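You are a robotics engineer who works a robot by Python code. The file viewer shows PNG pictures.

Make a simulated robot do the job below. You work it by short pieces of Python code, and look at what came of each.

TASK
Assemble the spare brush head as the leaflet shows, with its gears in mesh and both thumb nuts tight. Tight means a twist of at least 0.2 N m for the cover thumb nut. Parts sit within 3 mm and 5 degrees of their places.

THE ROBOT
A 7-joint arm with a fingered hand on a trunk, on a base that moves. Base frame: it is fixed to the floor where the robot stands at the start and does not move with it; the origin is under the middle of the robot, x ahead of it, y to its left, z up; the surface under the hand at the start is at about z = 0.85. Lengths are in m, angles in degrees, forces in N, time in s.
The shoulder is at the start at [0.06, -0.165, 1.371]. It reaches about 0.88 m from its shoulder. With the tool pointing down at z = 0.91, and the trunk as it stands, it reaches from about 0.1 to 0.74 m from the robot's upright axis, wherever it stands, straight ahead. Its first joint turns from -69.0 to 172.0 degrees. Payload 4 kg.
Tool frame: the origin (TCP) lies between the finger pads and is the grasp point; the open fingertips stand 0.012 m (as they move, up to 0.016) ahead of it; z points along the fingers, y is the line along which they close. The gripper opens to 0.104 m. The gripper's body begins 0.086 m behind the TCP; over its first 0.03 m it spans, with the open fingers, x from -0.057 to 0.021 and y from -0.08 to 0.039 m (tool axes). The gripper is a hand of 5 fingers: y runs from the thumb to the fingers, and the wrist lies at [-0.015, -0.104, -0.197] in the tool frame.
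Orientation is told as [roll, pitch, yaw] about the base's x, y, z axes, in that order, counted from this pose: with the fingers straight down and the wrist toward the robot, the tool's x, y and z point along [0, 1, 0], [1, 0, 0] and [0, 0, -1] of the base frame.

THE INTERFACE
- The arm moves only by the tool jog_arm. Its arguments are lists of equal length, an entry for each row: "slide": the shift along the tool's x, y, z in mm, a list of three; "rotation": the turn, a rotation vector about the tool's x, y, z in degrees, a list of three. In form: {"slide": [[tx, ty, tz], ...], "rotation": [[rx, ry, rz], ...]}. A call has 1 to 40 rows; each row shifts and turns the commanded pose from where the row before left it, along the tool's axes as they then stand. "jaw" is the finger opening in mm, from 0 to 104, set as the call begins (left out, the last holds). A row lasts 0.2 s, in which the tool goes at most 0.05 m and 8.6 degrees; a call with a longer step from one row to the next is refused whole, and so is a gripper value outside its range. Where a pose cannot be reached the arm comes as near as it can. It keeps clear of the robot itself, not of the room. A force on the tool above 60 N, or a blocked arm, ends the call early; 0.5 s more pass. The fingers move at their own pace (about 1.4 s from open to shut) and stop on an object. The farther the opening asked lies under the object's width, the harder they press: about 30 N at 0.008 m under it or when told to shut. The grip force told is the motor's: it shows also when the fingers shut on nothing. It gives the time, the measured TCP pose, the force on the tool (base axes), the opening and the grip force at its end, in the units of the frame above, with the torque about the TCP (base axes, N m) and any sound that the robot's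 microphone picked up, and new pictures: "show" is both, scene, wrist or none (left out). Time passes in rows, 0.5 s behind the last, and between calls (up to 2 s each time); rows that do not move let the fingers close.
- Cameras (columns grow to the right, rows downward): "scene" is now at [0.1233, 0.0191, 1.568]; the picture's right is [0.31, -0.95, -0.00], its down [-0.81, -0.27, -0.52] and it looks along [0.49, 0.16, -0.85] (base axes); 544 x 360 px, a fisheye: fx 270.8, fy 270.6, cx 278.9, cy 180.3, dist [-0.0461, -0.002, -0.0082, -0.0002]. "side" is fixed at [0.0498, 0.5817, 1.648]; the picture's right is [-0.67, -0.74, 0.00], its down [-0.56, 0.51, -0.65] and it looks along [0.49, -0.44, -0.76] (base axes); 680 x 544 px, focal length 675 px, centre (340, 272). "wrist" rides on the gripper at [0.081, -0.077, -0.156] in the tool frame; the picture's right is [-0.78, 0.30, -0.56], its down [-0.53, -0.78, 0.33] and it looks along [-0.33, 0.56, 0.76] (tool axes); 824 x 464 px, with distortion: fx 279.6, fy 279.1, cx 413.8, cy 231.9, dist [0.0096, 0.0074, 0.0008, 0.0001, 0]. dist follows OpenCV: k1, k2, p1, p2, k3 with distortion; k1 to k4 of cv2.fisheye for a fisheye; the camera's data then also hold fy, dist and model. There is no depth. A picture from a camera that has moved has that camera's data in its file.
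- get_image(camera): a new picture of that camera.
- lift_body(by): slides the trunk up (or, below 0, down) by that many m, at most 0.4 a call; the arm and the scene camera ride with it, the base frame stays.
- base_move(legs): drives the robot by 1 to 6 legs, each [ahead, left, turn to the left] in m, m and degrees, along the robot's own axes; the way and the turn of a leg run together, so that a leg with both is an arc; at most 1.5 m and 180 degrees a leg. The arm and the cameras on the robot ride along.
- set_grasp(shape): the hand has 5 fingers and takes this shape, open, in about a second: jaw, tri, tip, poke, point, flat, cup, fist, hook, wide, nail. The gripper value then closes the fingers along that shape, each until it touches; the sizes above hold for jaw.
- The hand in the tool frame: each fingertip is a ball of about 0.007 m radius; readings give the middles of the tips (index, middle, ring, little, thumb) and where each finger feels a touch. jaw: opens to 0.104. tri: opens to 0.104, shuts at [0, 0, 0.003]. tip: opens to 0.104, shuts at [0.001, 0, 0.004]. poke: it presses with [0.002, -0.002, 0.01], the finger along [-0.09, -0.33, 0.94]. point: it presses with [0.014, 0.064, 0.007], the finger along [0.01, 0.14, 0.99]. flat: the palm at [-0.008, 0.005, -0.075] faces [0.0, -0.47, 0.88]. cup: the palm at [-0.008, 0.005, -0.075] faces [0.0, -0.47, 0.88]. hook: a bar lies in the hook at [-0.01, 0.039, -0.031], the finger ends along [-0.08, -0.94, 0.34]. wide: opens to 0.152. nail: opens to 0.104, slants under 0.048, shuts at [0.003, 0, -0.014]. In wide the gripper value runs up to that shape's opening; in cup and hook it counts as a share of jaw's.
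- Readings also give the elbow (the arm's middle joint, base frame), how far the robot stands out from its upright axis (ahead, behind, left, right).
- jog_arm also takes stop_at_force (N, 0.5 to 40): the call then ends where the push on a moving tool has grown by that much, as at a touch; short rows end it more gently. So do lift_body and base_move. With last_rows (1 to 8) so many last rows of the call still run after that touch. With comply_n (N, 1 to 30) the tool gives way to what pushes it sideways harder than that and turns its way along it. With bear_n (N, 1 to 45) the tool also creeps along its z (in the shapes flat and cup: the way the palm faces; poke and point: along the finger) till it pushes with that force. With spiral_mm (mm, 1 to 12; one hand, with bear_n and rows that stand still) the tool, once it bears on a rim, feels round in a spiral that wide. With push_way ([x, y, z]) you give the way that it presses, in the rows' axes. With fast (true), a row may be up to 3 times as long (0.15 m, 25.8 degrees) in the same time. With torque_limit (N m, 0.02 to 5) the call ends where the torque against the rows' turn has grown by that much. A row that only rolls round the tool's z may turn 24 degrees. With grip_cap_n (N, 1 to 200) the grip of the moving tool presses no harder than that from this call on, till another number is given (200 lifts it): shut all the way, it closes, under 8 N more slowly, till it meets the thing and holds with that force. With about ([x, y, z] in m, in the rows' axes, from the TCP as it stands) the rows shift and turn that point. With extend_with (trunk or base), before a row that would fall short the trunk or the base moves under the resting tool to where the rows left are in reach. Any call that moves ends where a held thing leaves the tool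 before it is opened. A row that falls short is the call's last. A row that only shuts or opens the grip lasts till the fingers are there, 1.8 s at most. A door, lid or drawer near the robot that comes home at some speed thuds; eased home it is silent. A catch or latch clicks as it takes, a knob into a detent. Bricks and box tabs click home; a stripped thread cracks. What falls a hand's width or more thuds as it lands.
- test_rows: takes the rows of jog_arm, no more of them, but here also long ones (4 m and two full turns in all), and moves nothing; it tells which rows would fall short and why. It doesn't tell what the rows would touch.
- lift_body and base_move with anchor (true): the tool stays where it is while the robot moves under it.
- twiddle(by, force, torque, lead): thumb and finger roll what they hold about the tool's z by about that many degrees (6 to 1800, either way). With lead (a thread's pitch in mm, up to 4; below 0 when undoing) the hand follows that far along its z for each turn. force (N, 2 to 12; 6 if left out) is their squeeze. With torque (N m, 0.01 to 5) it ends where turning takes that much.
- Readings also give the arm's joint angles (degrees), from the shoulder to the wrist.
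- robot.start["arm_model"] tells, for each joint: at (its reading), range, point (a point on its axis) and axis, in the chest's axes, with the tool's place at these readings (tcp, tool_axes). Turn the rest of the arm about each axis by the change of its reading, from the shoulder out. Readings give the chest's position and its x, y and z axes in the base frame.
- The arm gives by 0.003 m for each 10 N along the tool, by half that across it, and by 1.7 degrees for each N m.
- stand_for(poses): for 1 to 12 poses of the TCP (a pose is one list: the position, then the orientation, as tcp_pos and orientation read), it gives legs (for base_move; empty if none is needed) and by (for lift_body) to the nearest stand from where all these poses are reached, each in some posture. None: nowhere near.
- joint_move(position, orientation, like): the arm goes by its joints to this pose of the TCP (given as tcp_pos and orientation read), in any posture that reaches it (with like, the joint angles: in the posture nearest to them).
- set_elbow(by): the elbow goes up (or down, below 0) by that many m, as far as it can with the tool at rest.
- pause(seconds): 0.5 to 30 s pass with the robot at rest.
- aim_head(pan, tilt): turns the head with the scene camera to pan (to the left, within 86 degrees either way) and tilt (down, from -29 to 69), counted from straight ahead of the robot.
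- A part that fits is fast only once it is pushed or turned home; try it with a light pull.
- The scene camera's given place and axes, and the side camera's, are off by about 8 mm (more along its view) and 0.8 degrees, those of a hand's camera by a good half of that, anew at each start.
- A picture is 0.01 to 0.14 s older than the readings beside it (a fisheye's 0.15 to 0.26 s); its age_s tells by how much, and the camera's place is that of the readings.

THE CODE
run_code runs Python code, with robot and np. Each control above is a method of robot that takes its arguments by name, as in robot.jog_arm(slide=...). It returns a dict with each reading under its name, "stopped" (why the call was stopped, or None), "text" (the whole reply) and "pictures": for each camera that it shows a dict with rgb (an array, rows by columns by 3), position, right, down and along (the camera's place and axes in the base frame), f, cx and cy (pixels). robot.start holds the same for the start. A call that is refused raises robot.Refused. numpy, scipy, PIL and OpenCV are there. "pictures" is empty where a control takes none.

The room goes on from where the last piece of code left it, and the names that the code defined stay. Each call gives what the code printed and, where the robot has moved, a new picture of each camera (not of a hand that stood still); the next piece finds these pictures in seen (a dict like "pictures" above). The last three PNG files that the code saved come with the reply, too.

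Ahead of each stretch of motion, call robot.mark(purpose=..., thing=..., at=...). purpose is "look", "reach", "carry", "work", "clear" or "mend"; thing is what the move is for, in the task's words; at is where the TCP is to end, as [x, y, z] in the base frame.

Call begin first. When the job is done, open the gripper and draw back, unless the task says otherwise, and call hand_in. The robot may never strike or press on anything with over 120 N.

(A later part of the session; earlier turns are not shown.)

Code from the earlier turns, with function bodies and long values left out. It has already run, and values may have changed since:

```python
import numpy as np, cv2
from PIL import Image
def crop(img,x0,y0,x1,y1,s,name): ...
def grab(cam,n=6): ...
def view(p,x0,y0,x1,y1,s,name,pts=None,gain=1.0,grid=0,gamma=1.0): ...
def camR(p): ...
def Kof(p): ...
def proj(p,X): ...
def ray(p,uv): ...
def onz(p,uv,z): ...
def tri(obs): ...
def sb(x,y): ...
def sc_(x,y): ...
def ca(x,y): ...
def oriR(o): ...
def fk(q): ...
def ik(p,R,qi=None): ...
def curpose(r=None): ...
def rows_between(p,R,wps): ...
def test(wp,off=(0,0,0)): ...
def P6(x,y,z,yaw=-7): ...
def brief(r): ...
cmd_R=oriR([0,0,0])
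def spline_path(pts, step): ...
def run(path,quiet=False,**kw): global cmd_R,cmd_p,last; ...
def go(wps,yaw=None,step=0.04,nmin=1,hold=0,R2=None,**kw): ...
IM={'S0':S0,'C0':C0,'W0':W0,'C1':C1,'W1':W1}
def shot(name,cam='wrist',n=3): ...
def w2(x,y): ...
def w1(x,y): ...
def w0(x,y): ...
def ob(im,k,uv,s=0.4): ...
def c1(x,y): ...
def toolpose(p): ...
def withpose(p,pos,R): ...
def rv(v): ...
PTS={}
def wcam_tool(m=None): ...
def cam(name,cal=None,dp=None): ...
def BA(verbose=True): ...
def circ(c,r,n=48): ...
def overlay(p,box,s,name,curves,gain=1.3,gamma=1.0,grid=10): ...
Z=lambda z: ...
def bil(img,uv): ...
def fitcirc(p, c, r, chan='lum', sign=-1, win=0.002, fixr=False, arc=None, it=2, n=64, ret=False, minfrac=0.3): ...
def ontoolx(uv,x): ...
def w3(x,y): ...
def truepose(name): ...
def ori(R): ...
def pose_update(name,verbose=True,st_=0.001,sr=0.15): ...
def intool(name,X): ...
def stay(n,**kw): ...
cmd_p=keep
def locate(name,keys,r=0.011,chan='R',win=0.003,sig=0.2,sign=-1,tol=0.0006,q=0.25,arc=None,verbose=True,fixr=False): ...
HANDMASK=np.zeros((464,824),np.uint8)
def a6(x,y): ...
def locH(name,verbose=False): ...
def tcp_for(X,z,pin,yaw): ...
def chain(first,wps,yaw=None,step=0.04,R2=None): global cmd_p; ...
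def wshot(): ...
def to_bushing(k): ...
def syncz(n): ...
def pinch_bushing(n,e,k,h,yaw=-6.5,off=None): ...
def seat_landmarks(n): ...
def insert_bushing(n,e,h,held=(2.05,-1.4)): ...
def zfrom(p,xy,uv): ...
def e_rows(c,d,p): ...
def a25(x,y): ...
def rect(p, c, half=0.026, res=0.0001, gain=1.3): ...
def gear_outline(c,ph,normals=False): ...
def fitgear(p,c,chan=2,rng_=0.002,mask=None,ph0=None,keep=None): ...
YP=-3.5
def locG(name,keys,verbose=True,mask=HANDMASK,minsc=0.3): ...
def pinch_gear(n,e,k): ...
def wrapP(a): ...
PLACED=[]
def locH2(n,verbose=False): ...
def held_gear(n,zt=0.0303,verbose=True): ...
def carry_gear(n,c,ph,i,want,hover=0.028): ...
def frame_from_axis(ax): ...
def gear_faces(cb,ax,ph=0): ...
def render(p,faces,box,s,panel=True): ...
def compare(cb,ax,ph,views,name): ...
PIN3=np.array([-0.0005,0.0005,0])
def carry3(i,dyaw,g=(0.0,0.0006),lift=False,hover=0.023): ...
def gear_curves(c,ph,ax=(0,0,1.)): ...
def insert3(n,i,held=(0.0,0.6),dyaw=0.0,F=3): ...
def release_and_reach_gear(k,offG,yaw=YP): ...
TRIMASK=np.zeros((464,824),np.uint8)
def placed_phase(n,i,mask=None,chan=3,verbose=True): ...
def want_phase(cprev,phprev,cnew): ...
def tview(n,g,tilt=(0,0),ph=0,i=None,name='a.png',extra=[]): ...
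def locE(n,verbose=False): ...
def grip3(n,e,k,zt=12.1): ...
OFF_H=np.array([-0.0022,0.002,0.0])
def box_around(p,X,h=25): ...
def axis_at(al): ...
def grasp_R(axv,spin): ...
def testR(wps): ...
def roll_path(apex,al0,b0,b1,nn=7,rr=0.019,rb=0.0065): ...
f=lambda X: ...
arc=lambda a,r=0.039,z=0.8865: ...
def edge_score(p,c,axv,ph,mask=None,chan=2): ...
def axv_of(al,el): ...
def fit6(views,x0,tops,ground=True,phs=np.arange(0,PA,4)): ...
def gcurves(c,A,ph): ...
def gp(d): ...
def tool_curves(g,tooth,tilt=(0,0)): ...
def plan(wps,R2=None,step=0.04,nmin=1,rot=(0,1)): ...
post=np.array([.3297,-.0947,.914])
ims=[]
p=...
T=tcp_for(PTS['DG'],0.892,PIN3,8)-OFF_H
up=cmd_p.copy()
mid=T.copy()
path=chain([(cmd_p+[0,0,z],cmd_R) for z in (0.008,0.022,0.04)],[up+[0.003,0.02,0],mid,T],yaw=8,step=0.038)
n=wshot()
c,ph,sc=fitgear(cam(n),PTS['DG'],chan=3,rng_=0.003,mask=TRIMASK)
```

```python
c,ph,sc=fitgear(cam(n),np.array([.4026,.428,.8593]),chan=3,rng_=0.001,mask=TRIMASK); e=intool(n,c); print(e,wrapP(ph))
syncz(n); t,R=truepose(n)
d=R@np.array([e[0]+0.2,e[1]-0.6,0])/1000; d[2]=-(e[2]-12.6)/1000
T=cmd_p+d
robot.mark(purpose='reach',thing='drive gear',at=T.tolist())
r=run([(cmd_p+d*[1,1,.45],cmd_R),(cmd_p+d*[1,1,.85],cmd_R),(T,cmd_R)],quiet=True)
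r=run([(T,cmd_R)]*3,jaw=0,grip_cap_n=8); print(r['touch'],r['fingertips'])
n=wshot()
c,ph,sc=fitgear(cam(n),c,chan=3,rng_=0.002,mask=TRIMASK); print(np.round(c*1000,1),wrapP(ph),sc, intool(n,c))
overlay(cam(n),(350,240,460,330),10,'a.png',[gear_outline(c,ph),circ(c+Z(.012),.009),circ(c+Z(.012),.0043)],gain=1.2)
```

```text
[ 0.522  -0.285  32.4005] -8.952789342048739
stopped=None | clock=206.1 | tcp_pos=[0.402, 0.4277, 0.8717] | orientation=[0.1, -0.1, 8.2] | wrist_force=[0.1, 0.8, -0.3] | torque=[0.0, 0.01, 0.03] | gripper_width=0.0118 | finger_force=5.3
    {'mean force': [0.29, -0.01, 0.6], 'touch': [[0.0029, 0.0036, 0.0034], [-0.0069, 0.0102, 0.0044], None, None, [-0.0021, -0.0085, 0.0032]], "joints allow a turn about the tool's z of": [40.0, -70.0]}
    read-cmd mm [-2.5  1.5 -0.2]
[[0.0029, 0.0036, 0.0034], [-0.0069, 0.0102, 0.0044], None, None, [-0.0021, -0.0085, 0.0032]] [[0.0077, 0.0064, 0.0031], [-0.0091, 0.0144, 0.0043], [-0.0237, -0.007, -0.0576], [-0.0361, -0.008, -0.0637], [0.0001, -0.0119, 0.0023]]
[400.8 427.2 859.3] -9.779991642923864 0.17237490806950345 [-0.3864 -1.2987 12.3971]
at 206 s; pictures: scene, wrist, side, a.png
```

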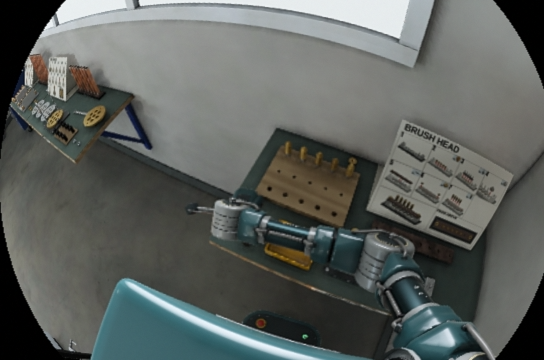

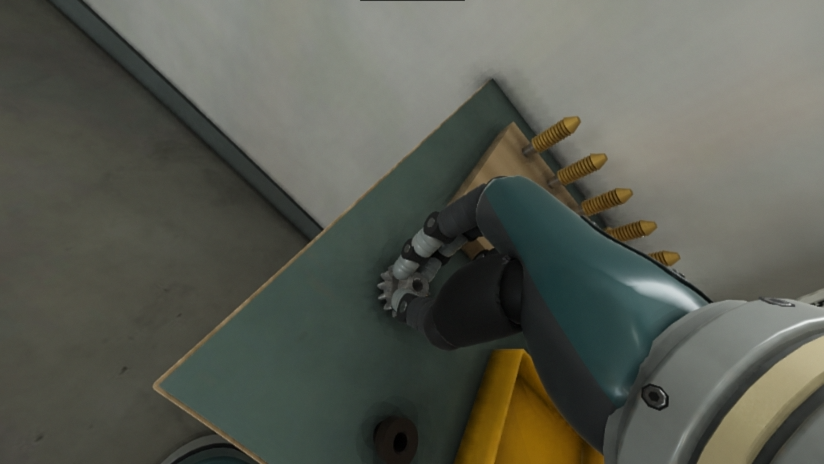

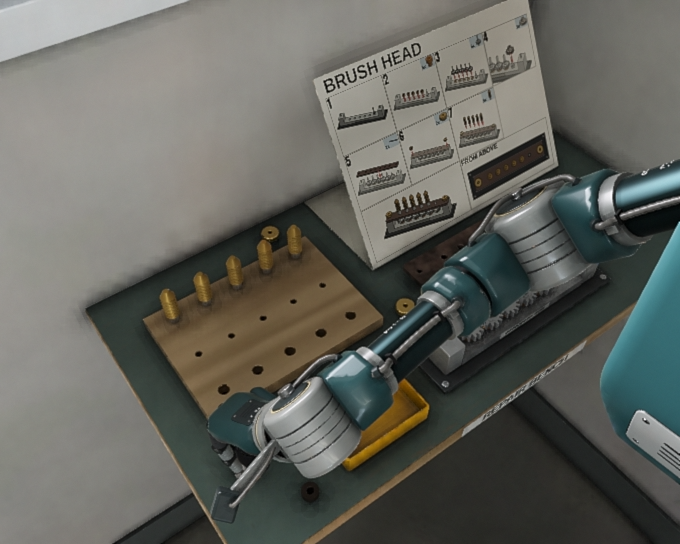

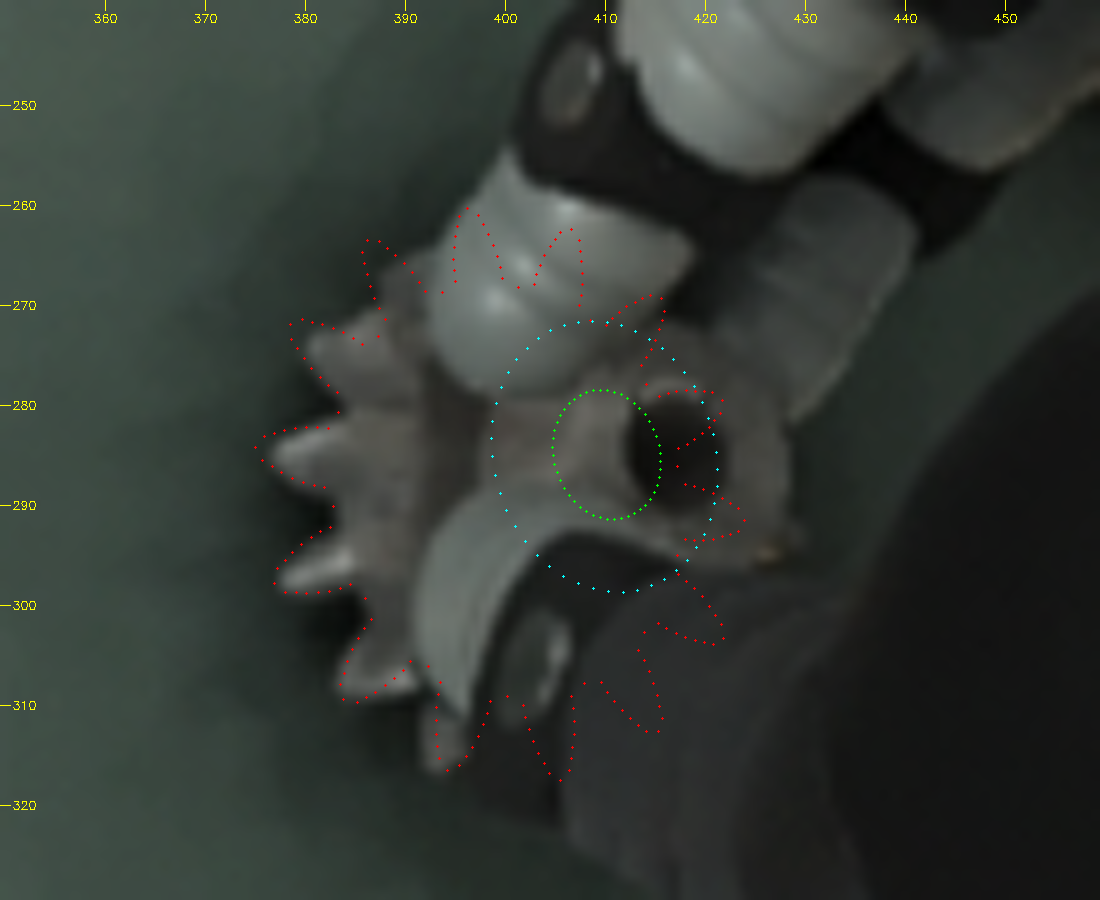

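```python
r=stay(2); print(r['fingertips'])
n=wshot(); p=cam(n); t,R=truepose(n)
hub=t+R@np.array([-.0052,.001,.0004])
o=fitcirc(p,hub,.0043,'lum',1,win=.0015,it=3); print(o, intool(n,o[0]))
c,ph,sc=fitgear(cam(n),o[0]-Z(.012),chan=3,rng_=0.001,mask=TRIMASK); print(np.round(c*1000,1),wrapP(ph),sc, intool(n,c))
c=o[0]-Z(.012)
overlay(cam(n),(350,240,460,330),10,'a.png',[gear_outline(c,ph),circ(c+Z(.012),.009),circ(c+Z(.012),.0043),gear_outline(c-Z(.008),ph)],gain=1.7)
```

```text
stopped=None | clock=206.8 | tcp_pos=[0.402, 0.4277, 0.8718] | orientation=[0.1, -0.1, 8.2] | wrist_force=[0.6, 0.2, -0.4] | torque=[-0.02, 0.02, 0.03] | gripper_width=0.0106 | finger_force=5.8
    {'mean force': [0.07, -0.29, 0.35], 'touch': [[0.0026, 0.0029, 0.0028], [-0.0051, 0.0091, 0.0035], None, None, [-0.0022, -0.0081, 0.0029]], "joints allow a turn about the tool's z of": [40.0, -70.0]}
    read-cmd mm [-2.5  1.5 -0.1]
[[0.0077, 0.0064, 0.0031], [-0.0079, 0.0132, 0.0044], [-0.0254, -0.0065, -0.0635], [-0.036, -0.007, -0.0691], [0.0001, -0.0128, 0.003]]
(array([0.4036, 0.4225, 0.8714]), np.float64(0.004156519616105347), 0.10612193177675193, 64) [-5.3393  0.8078  0.3994]
[402.4 424.  859.4] -12.359017652529992 0.11557785440827646 [-3.7452 -0.1411 12.4006]
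at 207 s; pictures: scene, wrist, side, a.png
```

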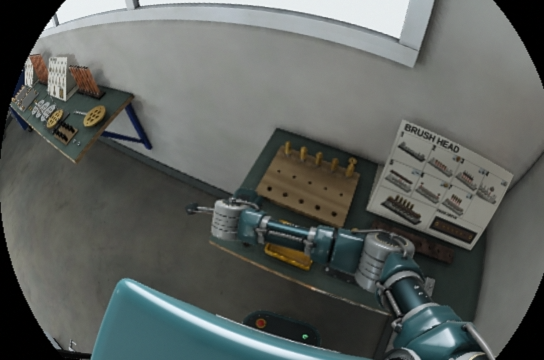

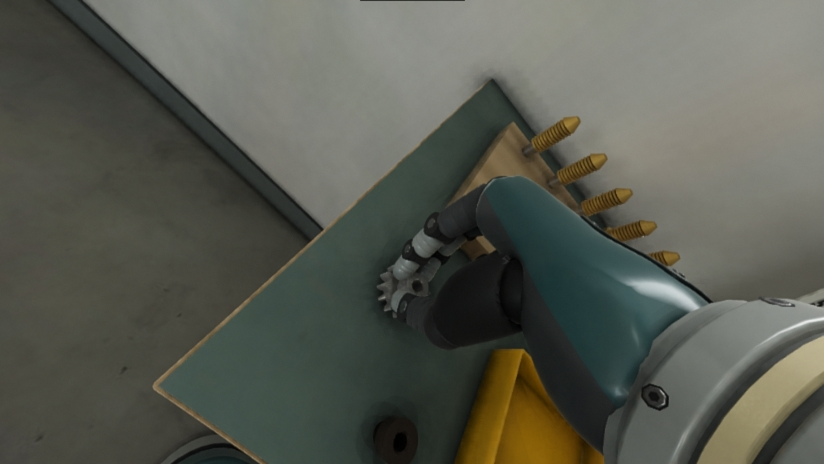

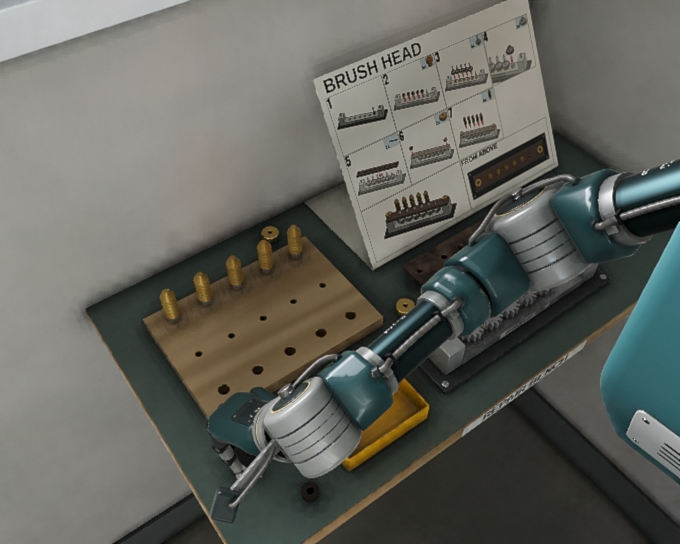

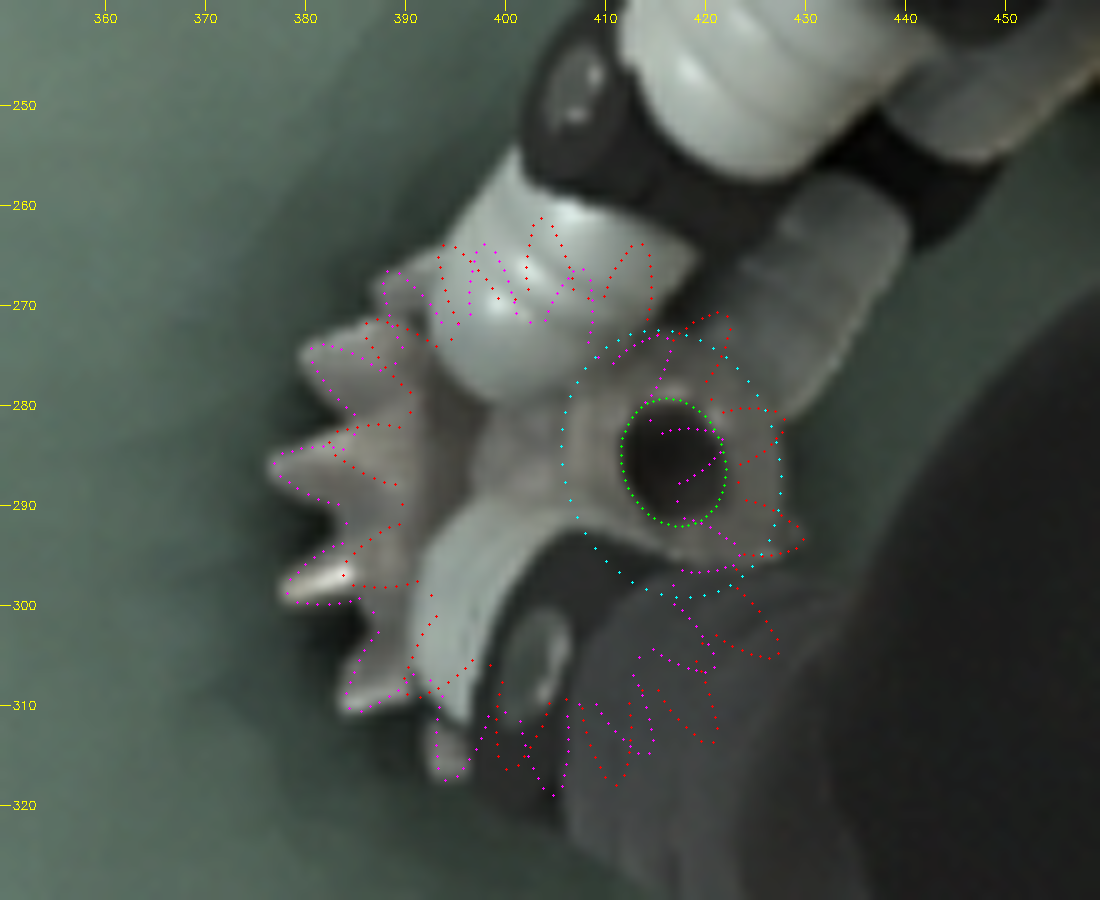

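```python
HELD=np.array([-0.0053,0.0008]); PHD=-11.8-8.2  # phase relative to tool yaw
yaw=-8.8
T=tcp_for(PTS['post'],0.940,HELD,yaw)-OFF_H
robot.mark(purpose='carry',thing='drive gear',at=[T[0],T[1],0.902])
up=cmd_p.copy(); up[2]=0.955; up[1]-=0.02; mid=T.copy(); mid[2]=0.970; mid[1]+=0.012
m2=np.array([0.36,0.15,0.975])
path=chain([(cmd_p+[0,0,z],cmd_R) for z in (0.004,0.012,0.025)],[up,m2,mid,T],yaw=yaw,step=0.032)
r=run(path); print(r['fingertips'])
n=wshot(); locH2(n,True); print('post top in tool',intool(n,PTS['post']))
p=cam(n); t,R=truepose(n)
hub=t+R@np.array([-.0053,.0008,.0004])
o=fitcirc(p,hub,.0042,'lum',1,win=.0015,it=3); print(o, intool(n,o[0]))
c5,ph5,sc=placed_phase(n,5,mask=TRIMASK); c4,ph4,sc=placed_phase(n,4,mask=TRIMASK)
c=o[0]-Z(.012); ph=PHD+ori(R)[2]; print('held phase',wrapP(ph),'want',want_phase(c5,ph5,PTS['post']))
overlay(cam(n),(320,240,450,330),9,'a.png',[gear_outline(c,ph),circ(c+Z(.012),.009),circ(c+Z(.012),.0043),gear_outline(c-Z(.008),ph),gear_outline(c5,ph5),circ(PTS['post']-Z(.033),.004)],gain=1.7)
```

```text
stopped=None | clock=212.7 | tcp_pos=[0.3299, -0.0919, 0.9387] | orientation=[0.0, 0.2, -8.6] | wrist_force=[0.0, -0.6, -0.1] | torque=[0.03, -0.01, 0.0] | gripper_width=0.0104 | finger_force=5.3
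    {'touch': [[0.0036, 0.0038, 0.0034], [-0.0067, 0.0085, 0.0047], None, None, [-0.001, -0.0078, 0.002]], "joints allow a turn about the tool's z of": [110.0, -30.0]}
    read-cmd mm [-2.  -0.6 -1.3]
[[0.0085, 0.0059, 0.0027], [-0.0094, 0.0149, 0.0036], [-0.0245, -0.0054, -0.0647], [-0.0374, -0.0049, -0.0701], [-0.0005, -0.0126, 0.002]]
W60 scr0 [-0.28 -0.79] 3.63 0.22 51 REJ
W60 nutA [ 0.54 -1.05] 14.02 0.2 64 
W60 dp [0.02 0.01 0.06] [-0.4  0.8  0. ] res 0.06 true [329.5 -91.1 938.7] [ 0.02  0.21 -8.54] true-cmd [-2.4  0.3 -1.3]
post top in tool [-3.5615  0.7972 24.7406]
(array([ 0.3288, -0.0972,  0.9383]), np.float64(0.004215972752800786), 0.2506175722354629, 61) [-6.166   0.2272  0.4018]
W60 gear 5 [0.2  0.02] phase 3.5 score 0.55
W60 gear 4 [1.23 0.9 ] phase -7.3 score 0.73
held phase -2.822758207139742 want -2.0184237801256764
at 213 s; pictures: scene, wrist, side, a.png
```

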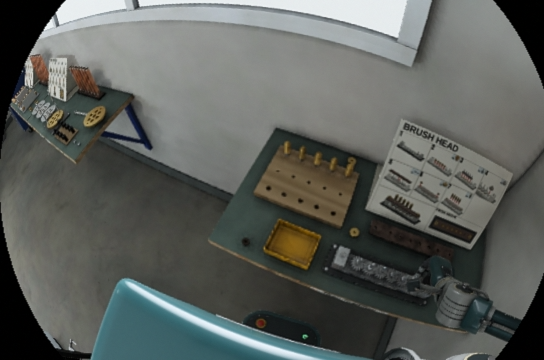

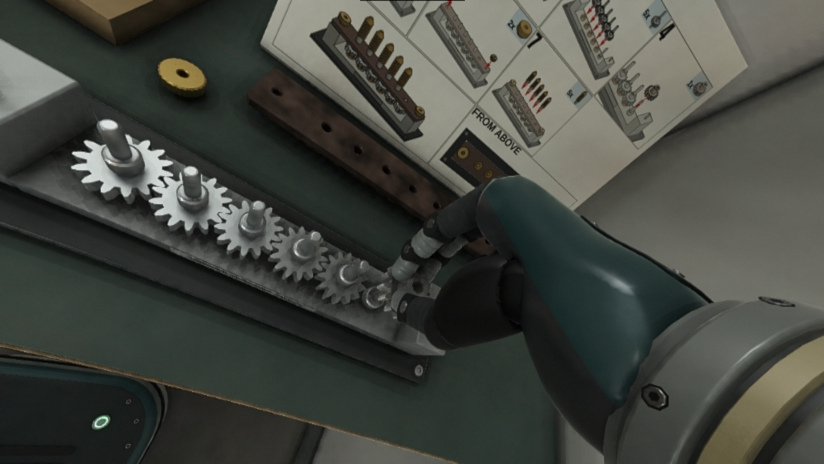

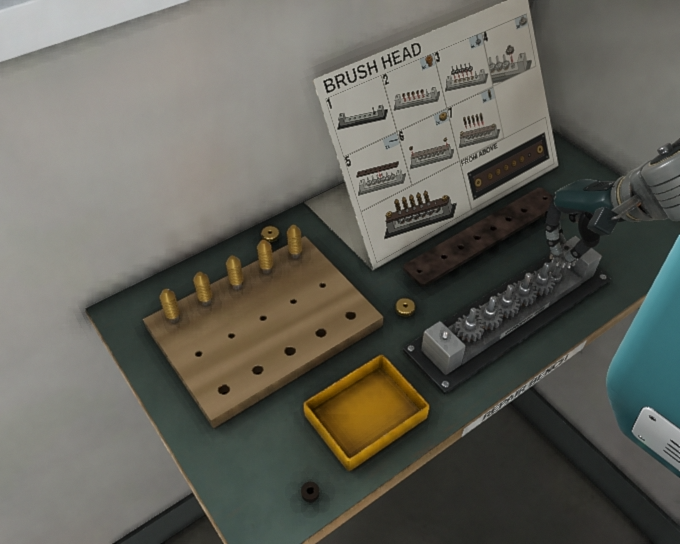

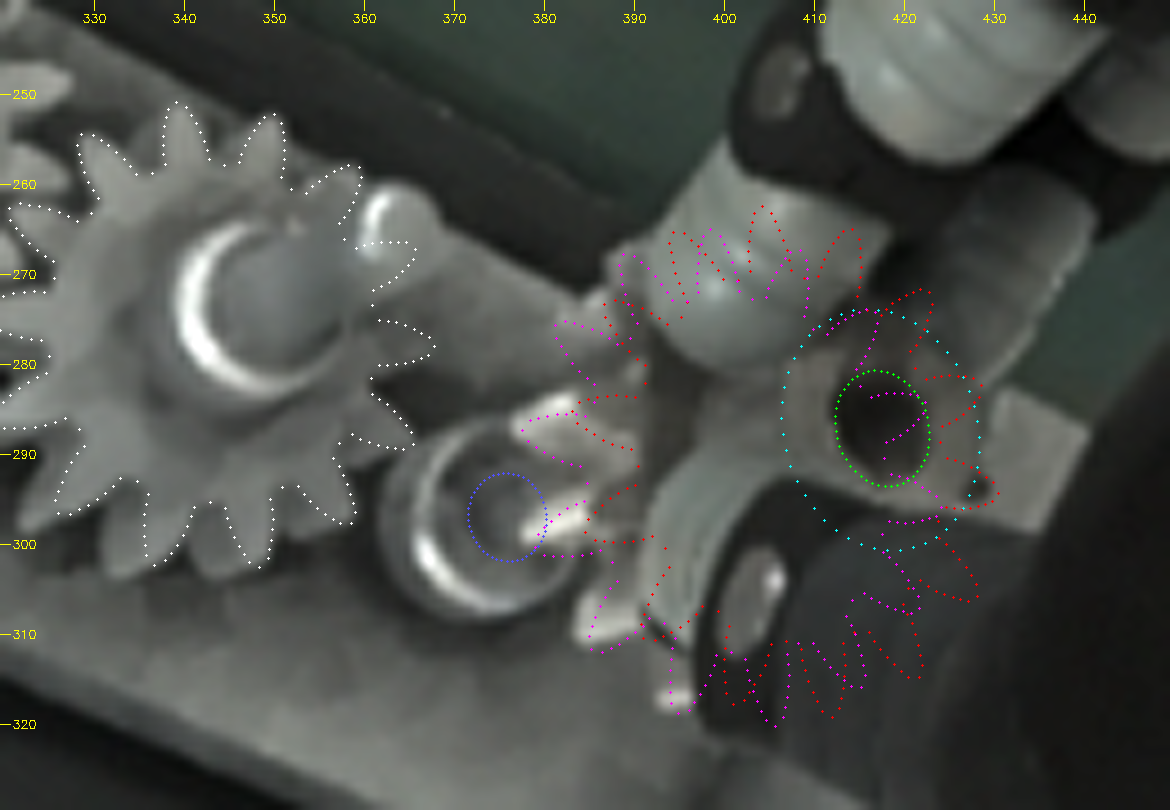

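```python
p=cam(n)
for i in (1,2,3):
    c,ph,sc=placed_phase(n,i,mask=TRIMASK)
print(PTS['P1']-PTS['k1'],PTS['P2']-PTS['k2'])
for nm in ['W25','W28','W33','W36','W40',n]:
    q=cam(nm)
    for rr in (0.008,):
        o=fitcirc(q,PTS['post']-Z(.033),rr,'lum',-1,win=.0012,it=2,arc=[(0,190)])
        if o: print(nm,np.round(o[0]*1000,2),round(o[1]*1000,2),round(o[2],2),o[3])
locate(n,['c0','c1','c2','c3'],r=0.0045,chan='R',sign=1,win=.0015,tol=.0008,q=.3,sig=.5)
locate(n,['scr0','scr1','scr2'],r=0.0045,chan='lum',win=0.0012,tol=0.0004,q=0.2,sig=0.3)
a=view(IM['W59'],370,260,440,320,8,None,gain=2.0,grid=10); b=view(IM[n],370,260,440,320,8,None,gain=2.0,grid=10)
Image.fromarray(np.hstack([a,b])).save('a.png')
u=proj(p,PTS['scr0'])[0]
overlay(p,(350,280,440,390),8,'b.png',[circ(PTS['scr0'],.0045),circ(PTS['post']-Z(.033),.008),circ(PTS['post']-Z(.041),.008)],gain=1.6)
```

```text
W60 gear 1 [1.54 0.5 ] phase 2.3 score 0.86
W60 gear 2 [ 0.43 -0.2 ] phase -7.4 score 0.78
W60 gear 3 [0.85 0.44] phase 10.7 score 0.79
[0.0013 0.0001 0.01  ] [ 0.0001 -0.0006  0.01  ]
W25 [329.53 -94.68 881.  ] 9.0 0.11 28
W28 [329.4  -93.79 881.  ] 8.98 0.07 34
W33 [329.44 -94.01 881.  ] 8.97 0.11 31
W36 [329.65 -93.69 881.  ] 8.84 0.1 34
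W40 [329.66 -94.15 881.  ] 9.04 0.14 32
W60 [329.76 -94.59 881.  ] 9.34 0.24 33
W60 c0 [ 0.26 -0.12] 4.58 0.22 54 
W60 c1 [-1.14  0.41] 4.72 0.28 64 
W60 c2 [-1.39  0.48] 4.26 0.19 64 
W60 c3 [-1.07  1.15] 4.41 0.2 64 
W60 scr0 [ 0.48 -0.1 ] 4.84 0.35 49 REJ
at 213 s; pictures: a.png, b.png
```

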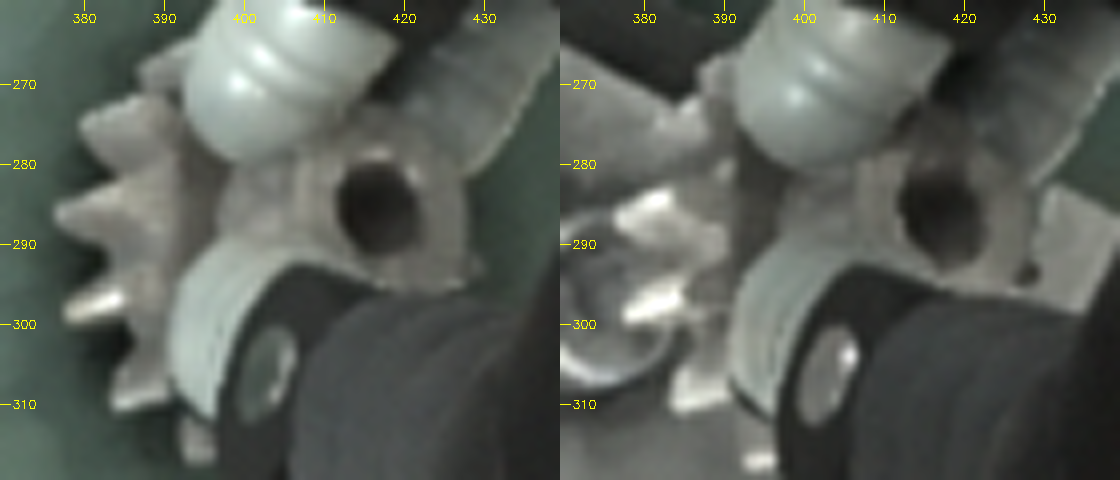

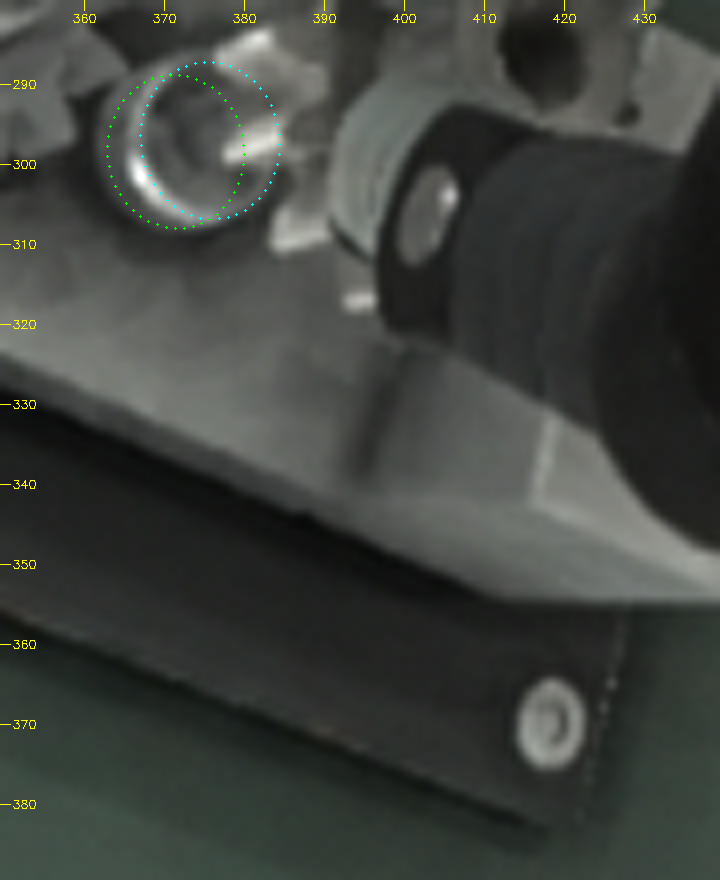

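```python
syncz(n); t,R=truepose(n); e=intool(n,[.3299,-.0944,.914]); print(e)
d=R@np.array([e[0]+5.5,e[1]-0.55,0])/1000; d[2]=0
# the tool was still lagging its aim by (0.2,1.7) mm less than usual; keep the measured offset
D=(t[2]-0.9010)*1000
R2=oriR(ori(cmd_R)+[0,0,0.5])
r=run([(cmd_p+d+[0,0,-z/1000],R2) for z in [0.5,2.5,5,8,12,17,22,27,32,D-2,D]],stop_at_force=3,quiet=True)
print(r['stopped'],r['tcp_pos'],r['wrist_force'],r['gripper_width'],r.get('touch'))
n=wshot(); locH2(n); print(intool(n,PTS['post']-Z(.033)))
view(cam(n),320,240,460,340,8,'a.png',gain=1.8,grid=10);
```

```text
[-3.2351  0.9504 24.7401]
stopped in row 11: the force on the tool changed by as much as was asked; the commanded pose now lies on the row's line, as far along as the tool got [0.3299, -0.089, 0.9025] [-0.4, -1.0, -0.4] 0.0105 [[0.0023, 0.0019, 0.0025], [-0.0066, 0.0085, 0.0044], None, None, [-0.0026, -0.0061, 0.0018]]
W61 dp [ 0.04 -0.02  0.02] [0.1 0.6 0.5] res 0.04 true [330.  -88.4 903. ] [ 0.25  0.28 -7.98] true-cmd [-2.6  0.8  2. ]
[-6.3933  0.6424 21.928 ]
at 216 s; pictures: scene, wrist, side, a.png
```

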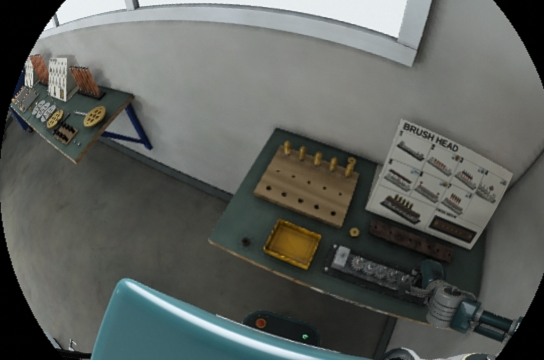

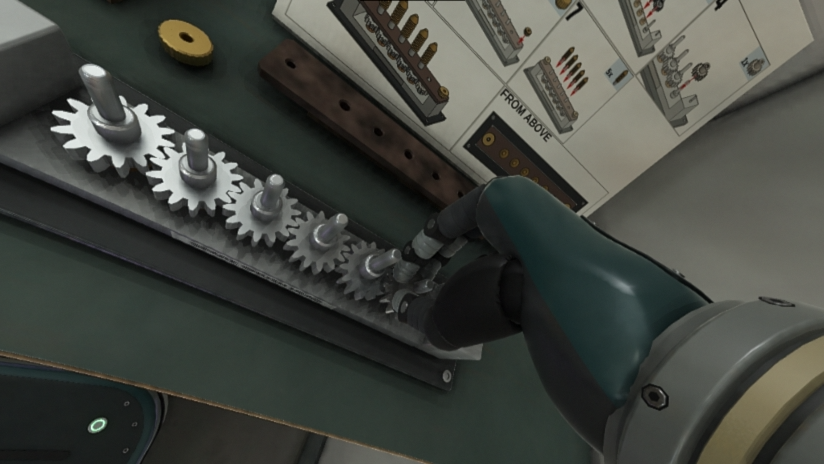

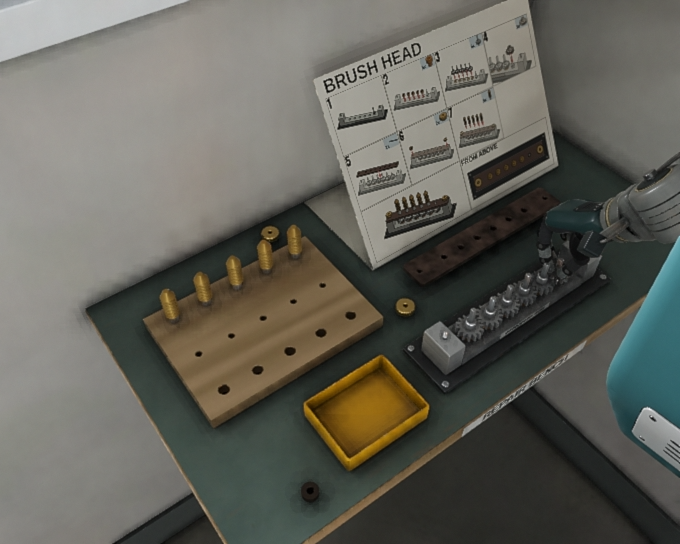

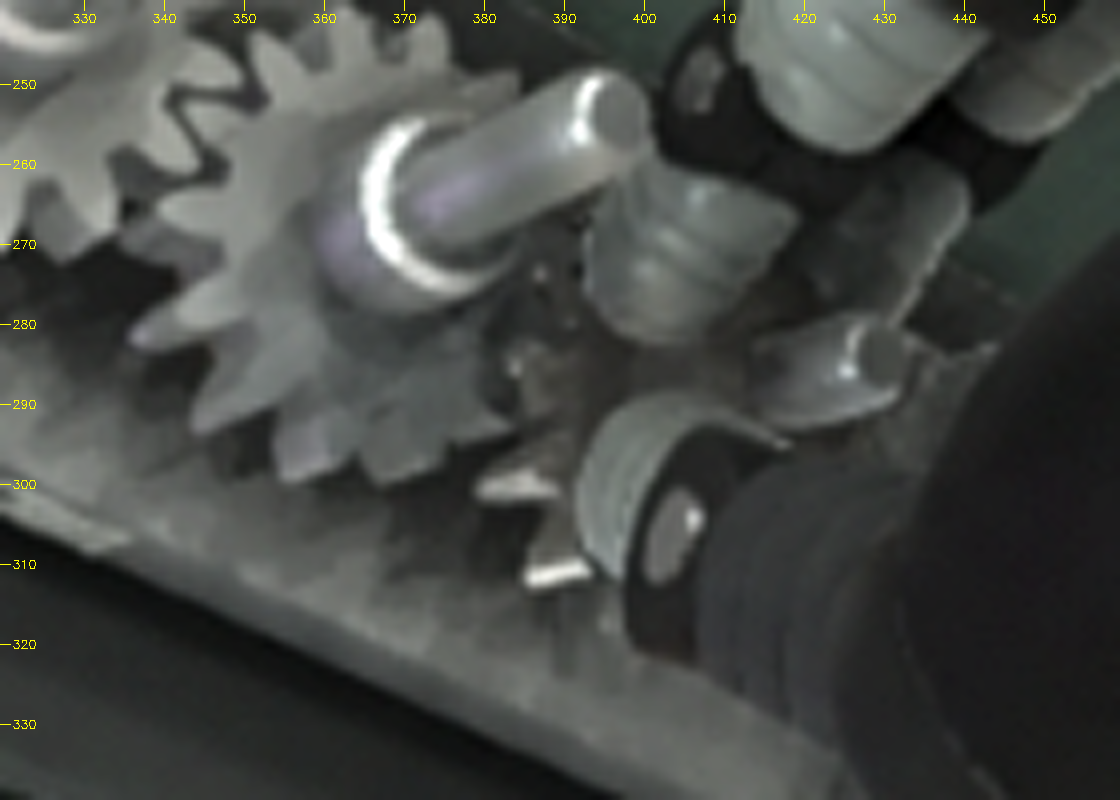

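```python
view(cam('W61'),230,20,500,220,5,'a.png',gain=2.6,gamma=0.8,grid=20)
view(cam('W60'),230,50,520,270,5,'b.png',gain=2.6,gamma=0.8,grid=20)
for k in IM:
    if k[0]=='W':
        p=cam(k); o=[]
        for c in ['c0','c3','c7']:
            Xc=camR(p)@(PTS[c]-p['position']); uv=proj(p,PTS[c])[0]
            ok=Xc[2]>0.03 and 10<uv[0]<814 and 10<uv[1]<454 and np.hypot(Xc[0],Xc[1])/Xc[2]<1.7 and not HANDMASK[int(uv[1]),int(uv[0])]
            o.append(str(np.round(uv).astype(int)) if ok else '-')
        if o!=['-']*3: print(k,o,np.round(p['position']*1000))
print([k for k in IM if k[0]!='W'])
```

```text
W0 ['-', '[150 330]', '[291 401]'] [ 461. -125. 1248.]
W1 ['[252 353]', '[341 402]', '[434 454]'] [ 461.   84. 1248.]
W2 ['-', '[522 368]', '-'] [ 396.  267. 1132.]
W6 ['[434 194]', '-', '-'] [ 281.  166. 1080.]
W7 ['[463 174]', '-', '-'] [ 281.  166. 1035.]
W8 ['[473 166]', '-', '-'] [ 282.  165. 1020.]
W11 ['[433 153]', '-', '-'] [ 278.  131. 1037.]
W12 ['[445 143]', '-', '-'] [ 279.  131. 1020.]
W15 ['[404 127]', '-', '-'] [ 274.   96. 1036.]
W16 ['[414 116]', '-', '-'] [ 275.   96. 1020.]
W19 ['[371 101]', '-', '-'] [ 271.   61. 1037.]
W20 ['[378  86]', '[483 176]', '-'] [ 272.   60. 1021.]
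W23 ['[456 133]', '-', '-'] [ 227.  -41. 1036.]
W24 ['[466 122]', '-', '-'] [ 227.  -42. 1020.]
W25 ['[363 157]', '[427 239]', '-'] [ 255.    4. 1120.]
W26 ['[486 450]', '-', '-'] [ 480.  255. 1066.]
W27 ['[486 453]', '-', '-'] [ 481.  255. 1066.]
W28 ['[415 197]', '-', '-'] [ 288.  171. 1103.]
W33 ['[429 191]', '-', '-'] [ 286.  170. 1082.]
W34 ['[443 181]', '-', '-'] [ 287.  170. 1058.]
W36 ['[401 169]', '-', '-'] [ 284.  137. 1080.]
W37 ['[408 155]', '-', '-'] [ 289.  142. 1058.]
W40 ['[395 161]', '-', '-'] [ 266.   90. 1082.]
W41 ['[419 156]', '-', '-'] [ 257.   83. 1058.]
W43 ['[312 126]', '[422 182]', '-'] [ 293.   76. 1081.]
W44 ['[314 109]', '[433 169]', '-'] [ 298.   78. 1057.]
W45 ['[419 271]', '-', '-'] [ 471.  237. 1119.]
W51 ['[344 367]', '[362 416]', '-'] [393. 332. 998.]
W52 ['[376 415]', '[396 451]', '-'] [438. 304. 936.]
W53 ['[400 424]', '-', '-'] [445. 275. 911.]
W54 ['[361 416]', '[386 454]', '-'] [442. 287. 943.]
W55 ['[270 104]', '[396 168]', '-'] [ 290.   41. 1079.]
W56 ['[278  84]', '[409 156]', '-'] [ 287.   39. 1059.]
W60 ['[277  91]', '[387 169]', '-'] [ 267.   -1. 1093.]
W61 ['[290  63]', '[408 154]', '-'] [ 266.    0. 1058.]
['S0', 'C0', 'C1', 'S2', 'C2', 'S6', 'S15', 'S25', 'Sx', 'Sm', 'Cm', 'Sm2']
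at 216 s; pictures: a.png, b.png
```

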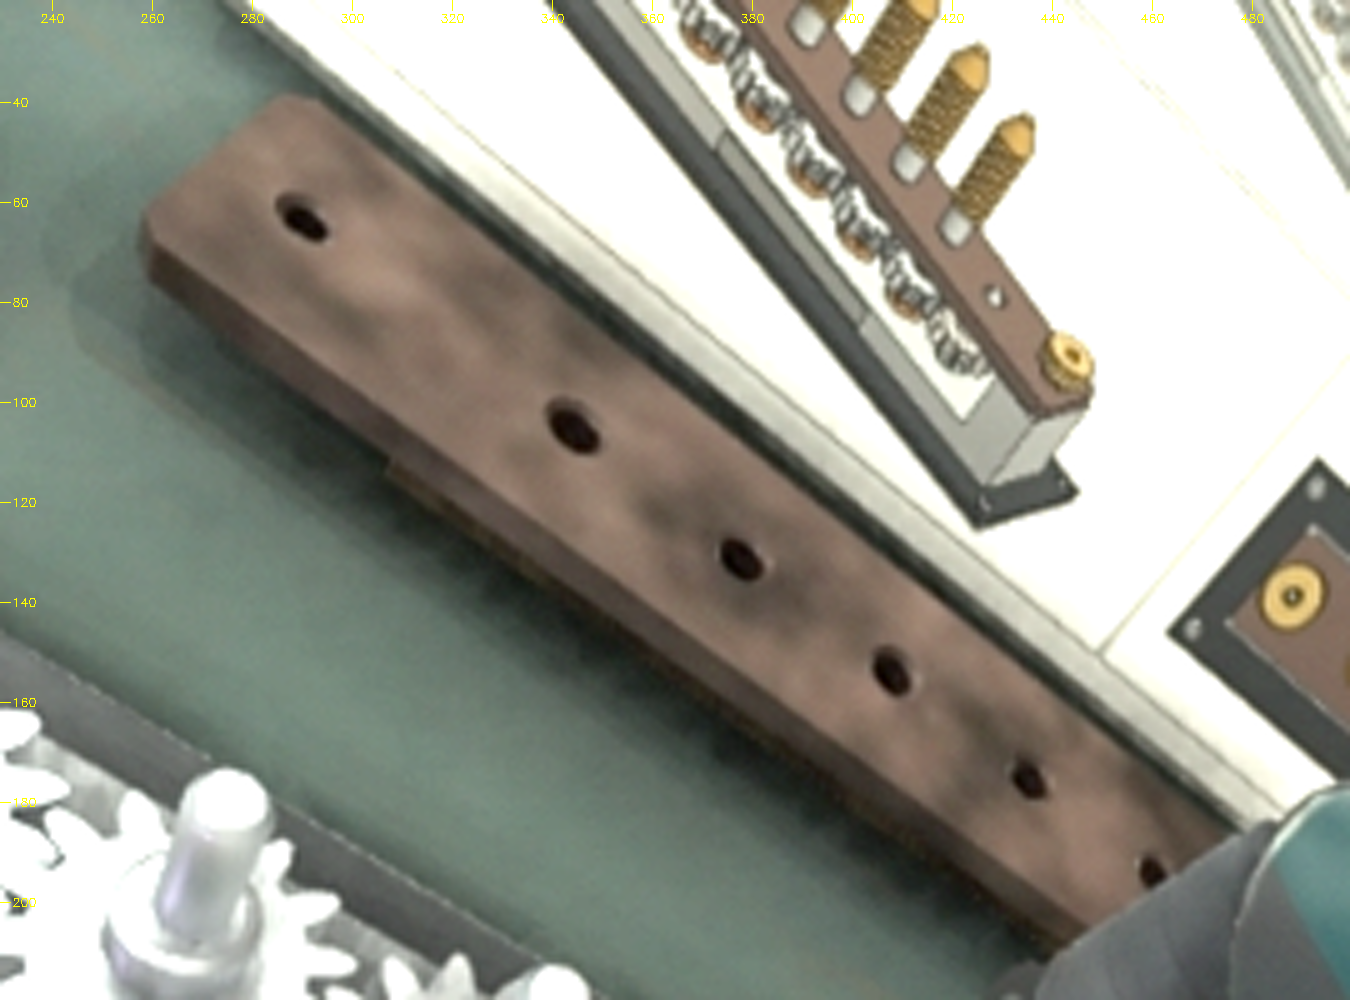

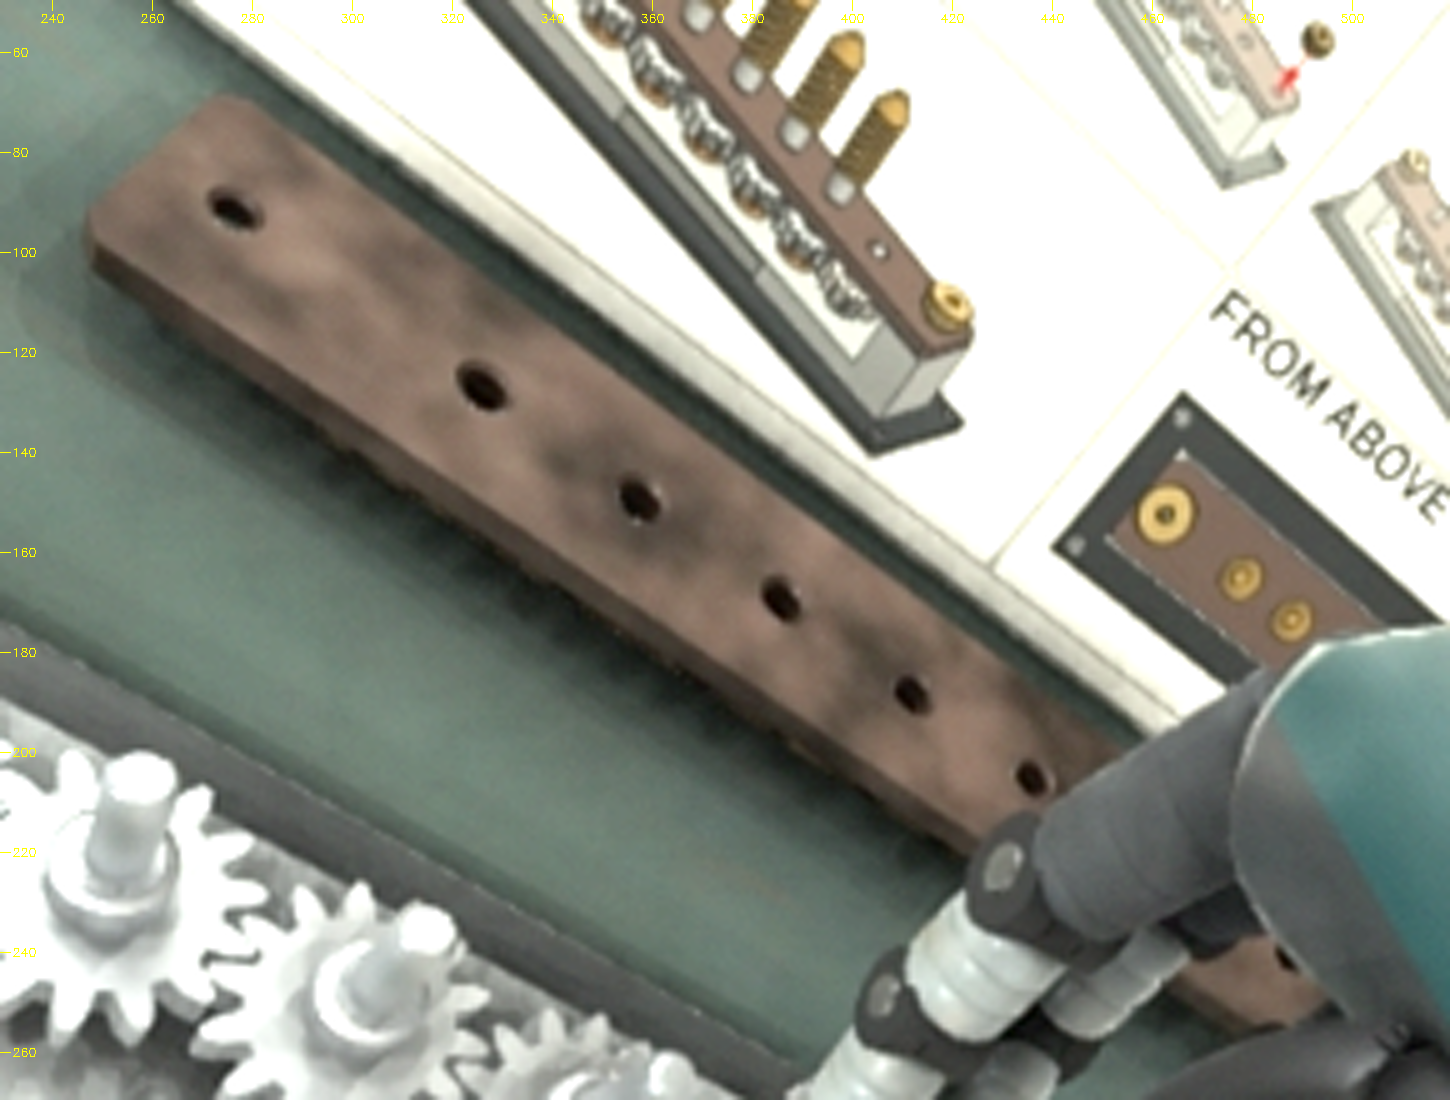

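```python
cc=(PTS['c0']+PTS['c7'])/2; u=(PTS['c0']-PTS['c7']); u[2]=0; u/=np.linalg.norm(u); v=np.array([u[1],-u[0],0])
print(cc,u,v,np.degrees(np.arctan2(v[1],v[0])))
def rect(c,u,v,L,Wd,z=None):
    c=np.array(c,float)
    if z is not None: c=np.r_[c[:2],z]
    s=np.linspace(-1,1,120)[:,None]; s2=np.linspace(-1,1,24)[:,None]
    return np.vstack([c+s*u*L/2+v*Wd/2,c+s*u*L/2-v*Wd/2,c+u*L/2+s2*v*Wd/2,c-u*L/2+s2*v*Wd/2])
def covc(c=cc,u=u,v=v,L=.308,Wd=.044,T=.010):
    return [rect(c,u,v,L,Wd),rect(c-Z(T),u,v,L,Wd),np.vstack([circ(c+u*s,.0045,20) for s in HS])]
HS=np.array([.137,.0875,.0525,.0175,-.0175,-.0525,-.0875,-.137])
a=overlay(cam('W61'),(240,20,420,170),6,None,covc(),gain=2.4,gamma=.8,grid=20)
b=overlay(cam('W52'),(330,370,450,464),7,None,covc(),gain=2.4,gamma=.8,grid=20)
c_=overlay(cam('W45'),(380,220,500,330),7,None,covc(),gain=2.4,gamma=.8,grid=20)
Image.fromarray(a).save('a.png'); Image.fromarray(np.hstack([b[:658],c_[:658]])).save('b.png')
overlay(cam('W0'),(60,280,340,440),5,'c.png',covc(),gain=2.4,gamma=.8,grid=20);
```

```text
[ 0.461  -0.0903  0.8738] [0.1013 0.9949 0.    ] [ 0.9949 -0.1013  0.    ] -5.8163624331077095
at 216 s; pictures: a.png, b.png, c.png
```

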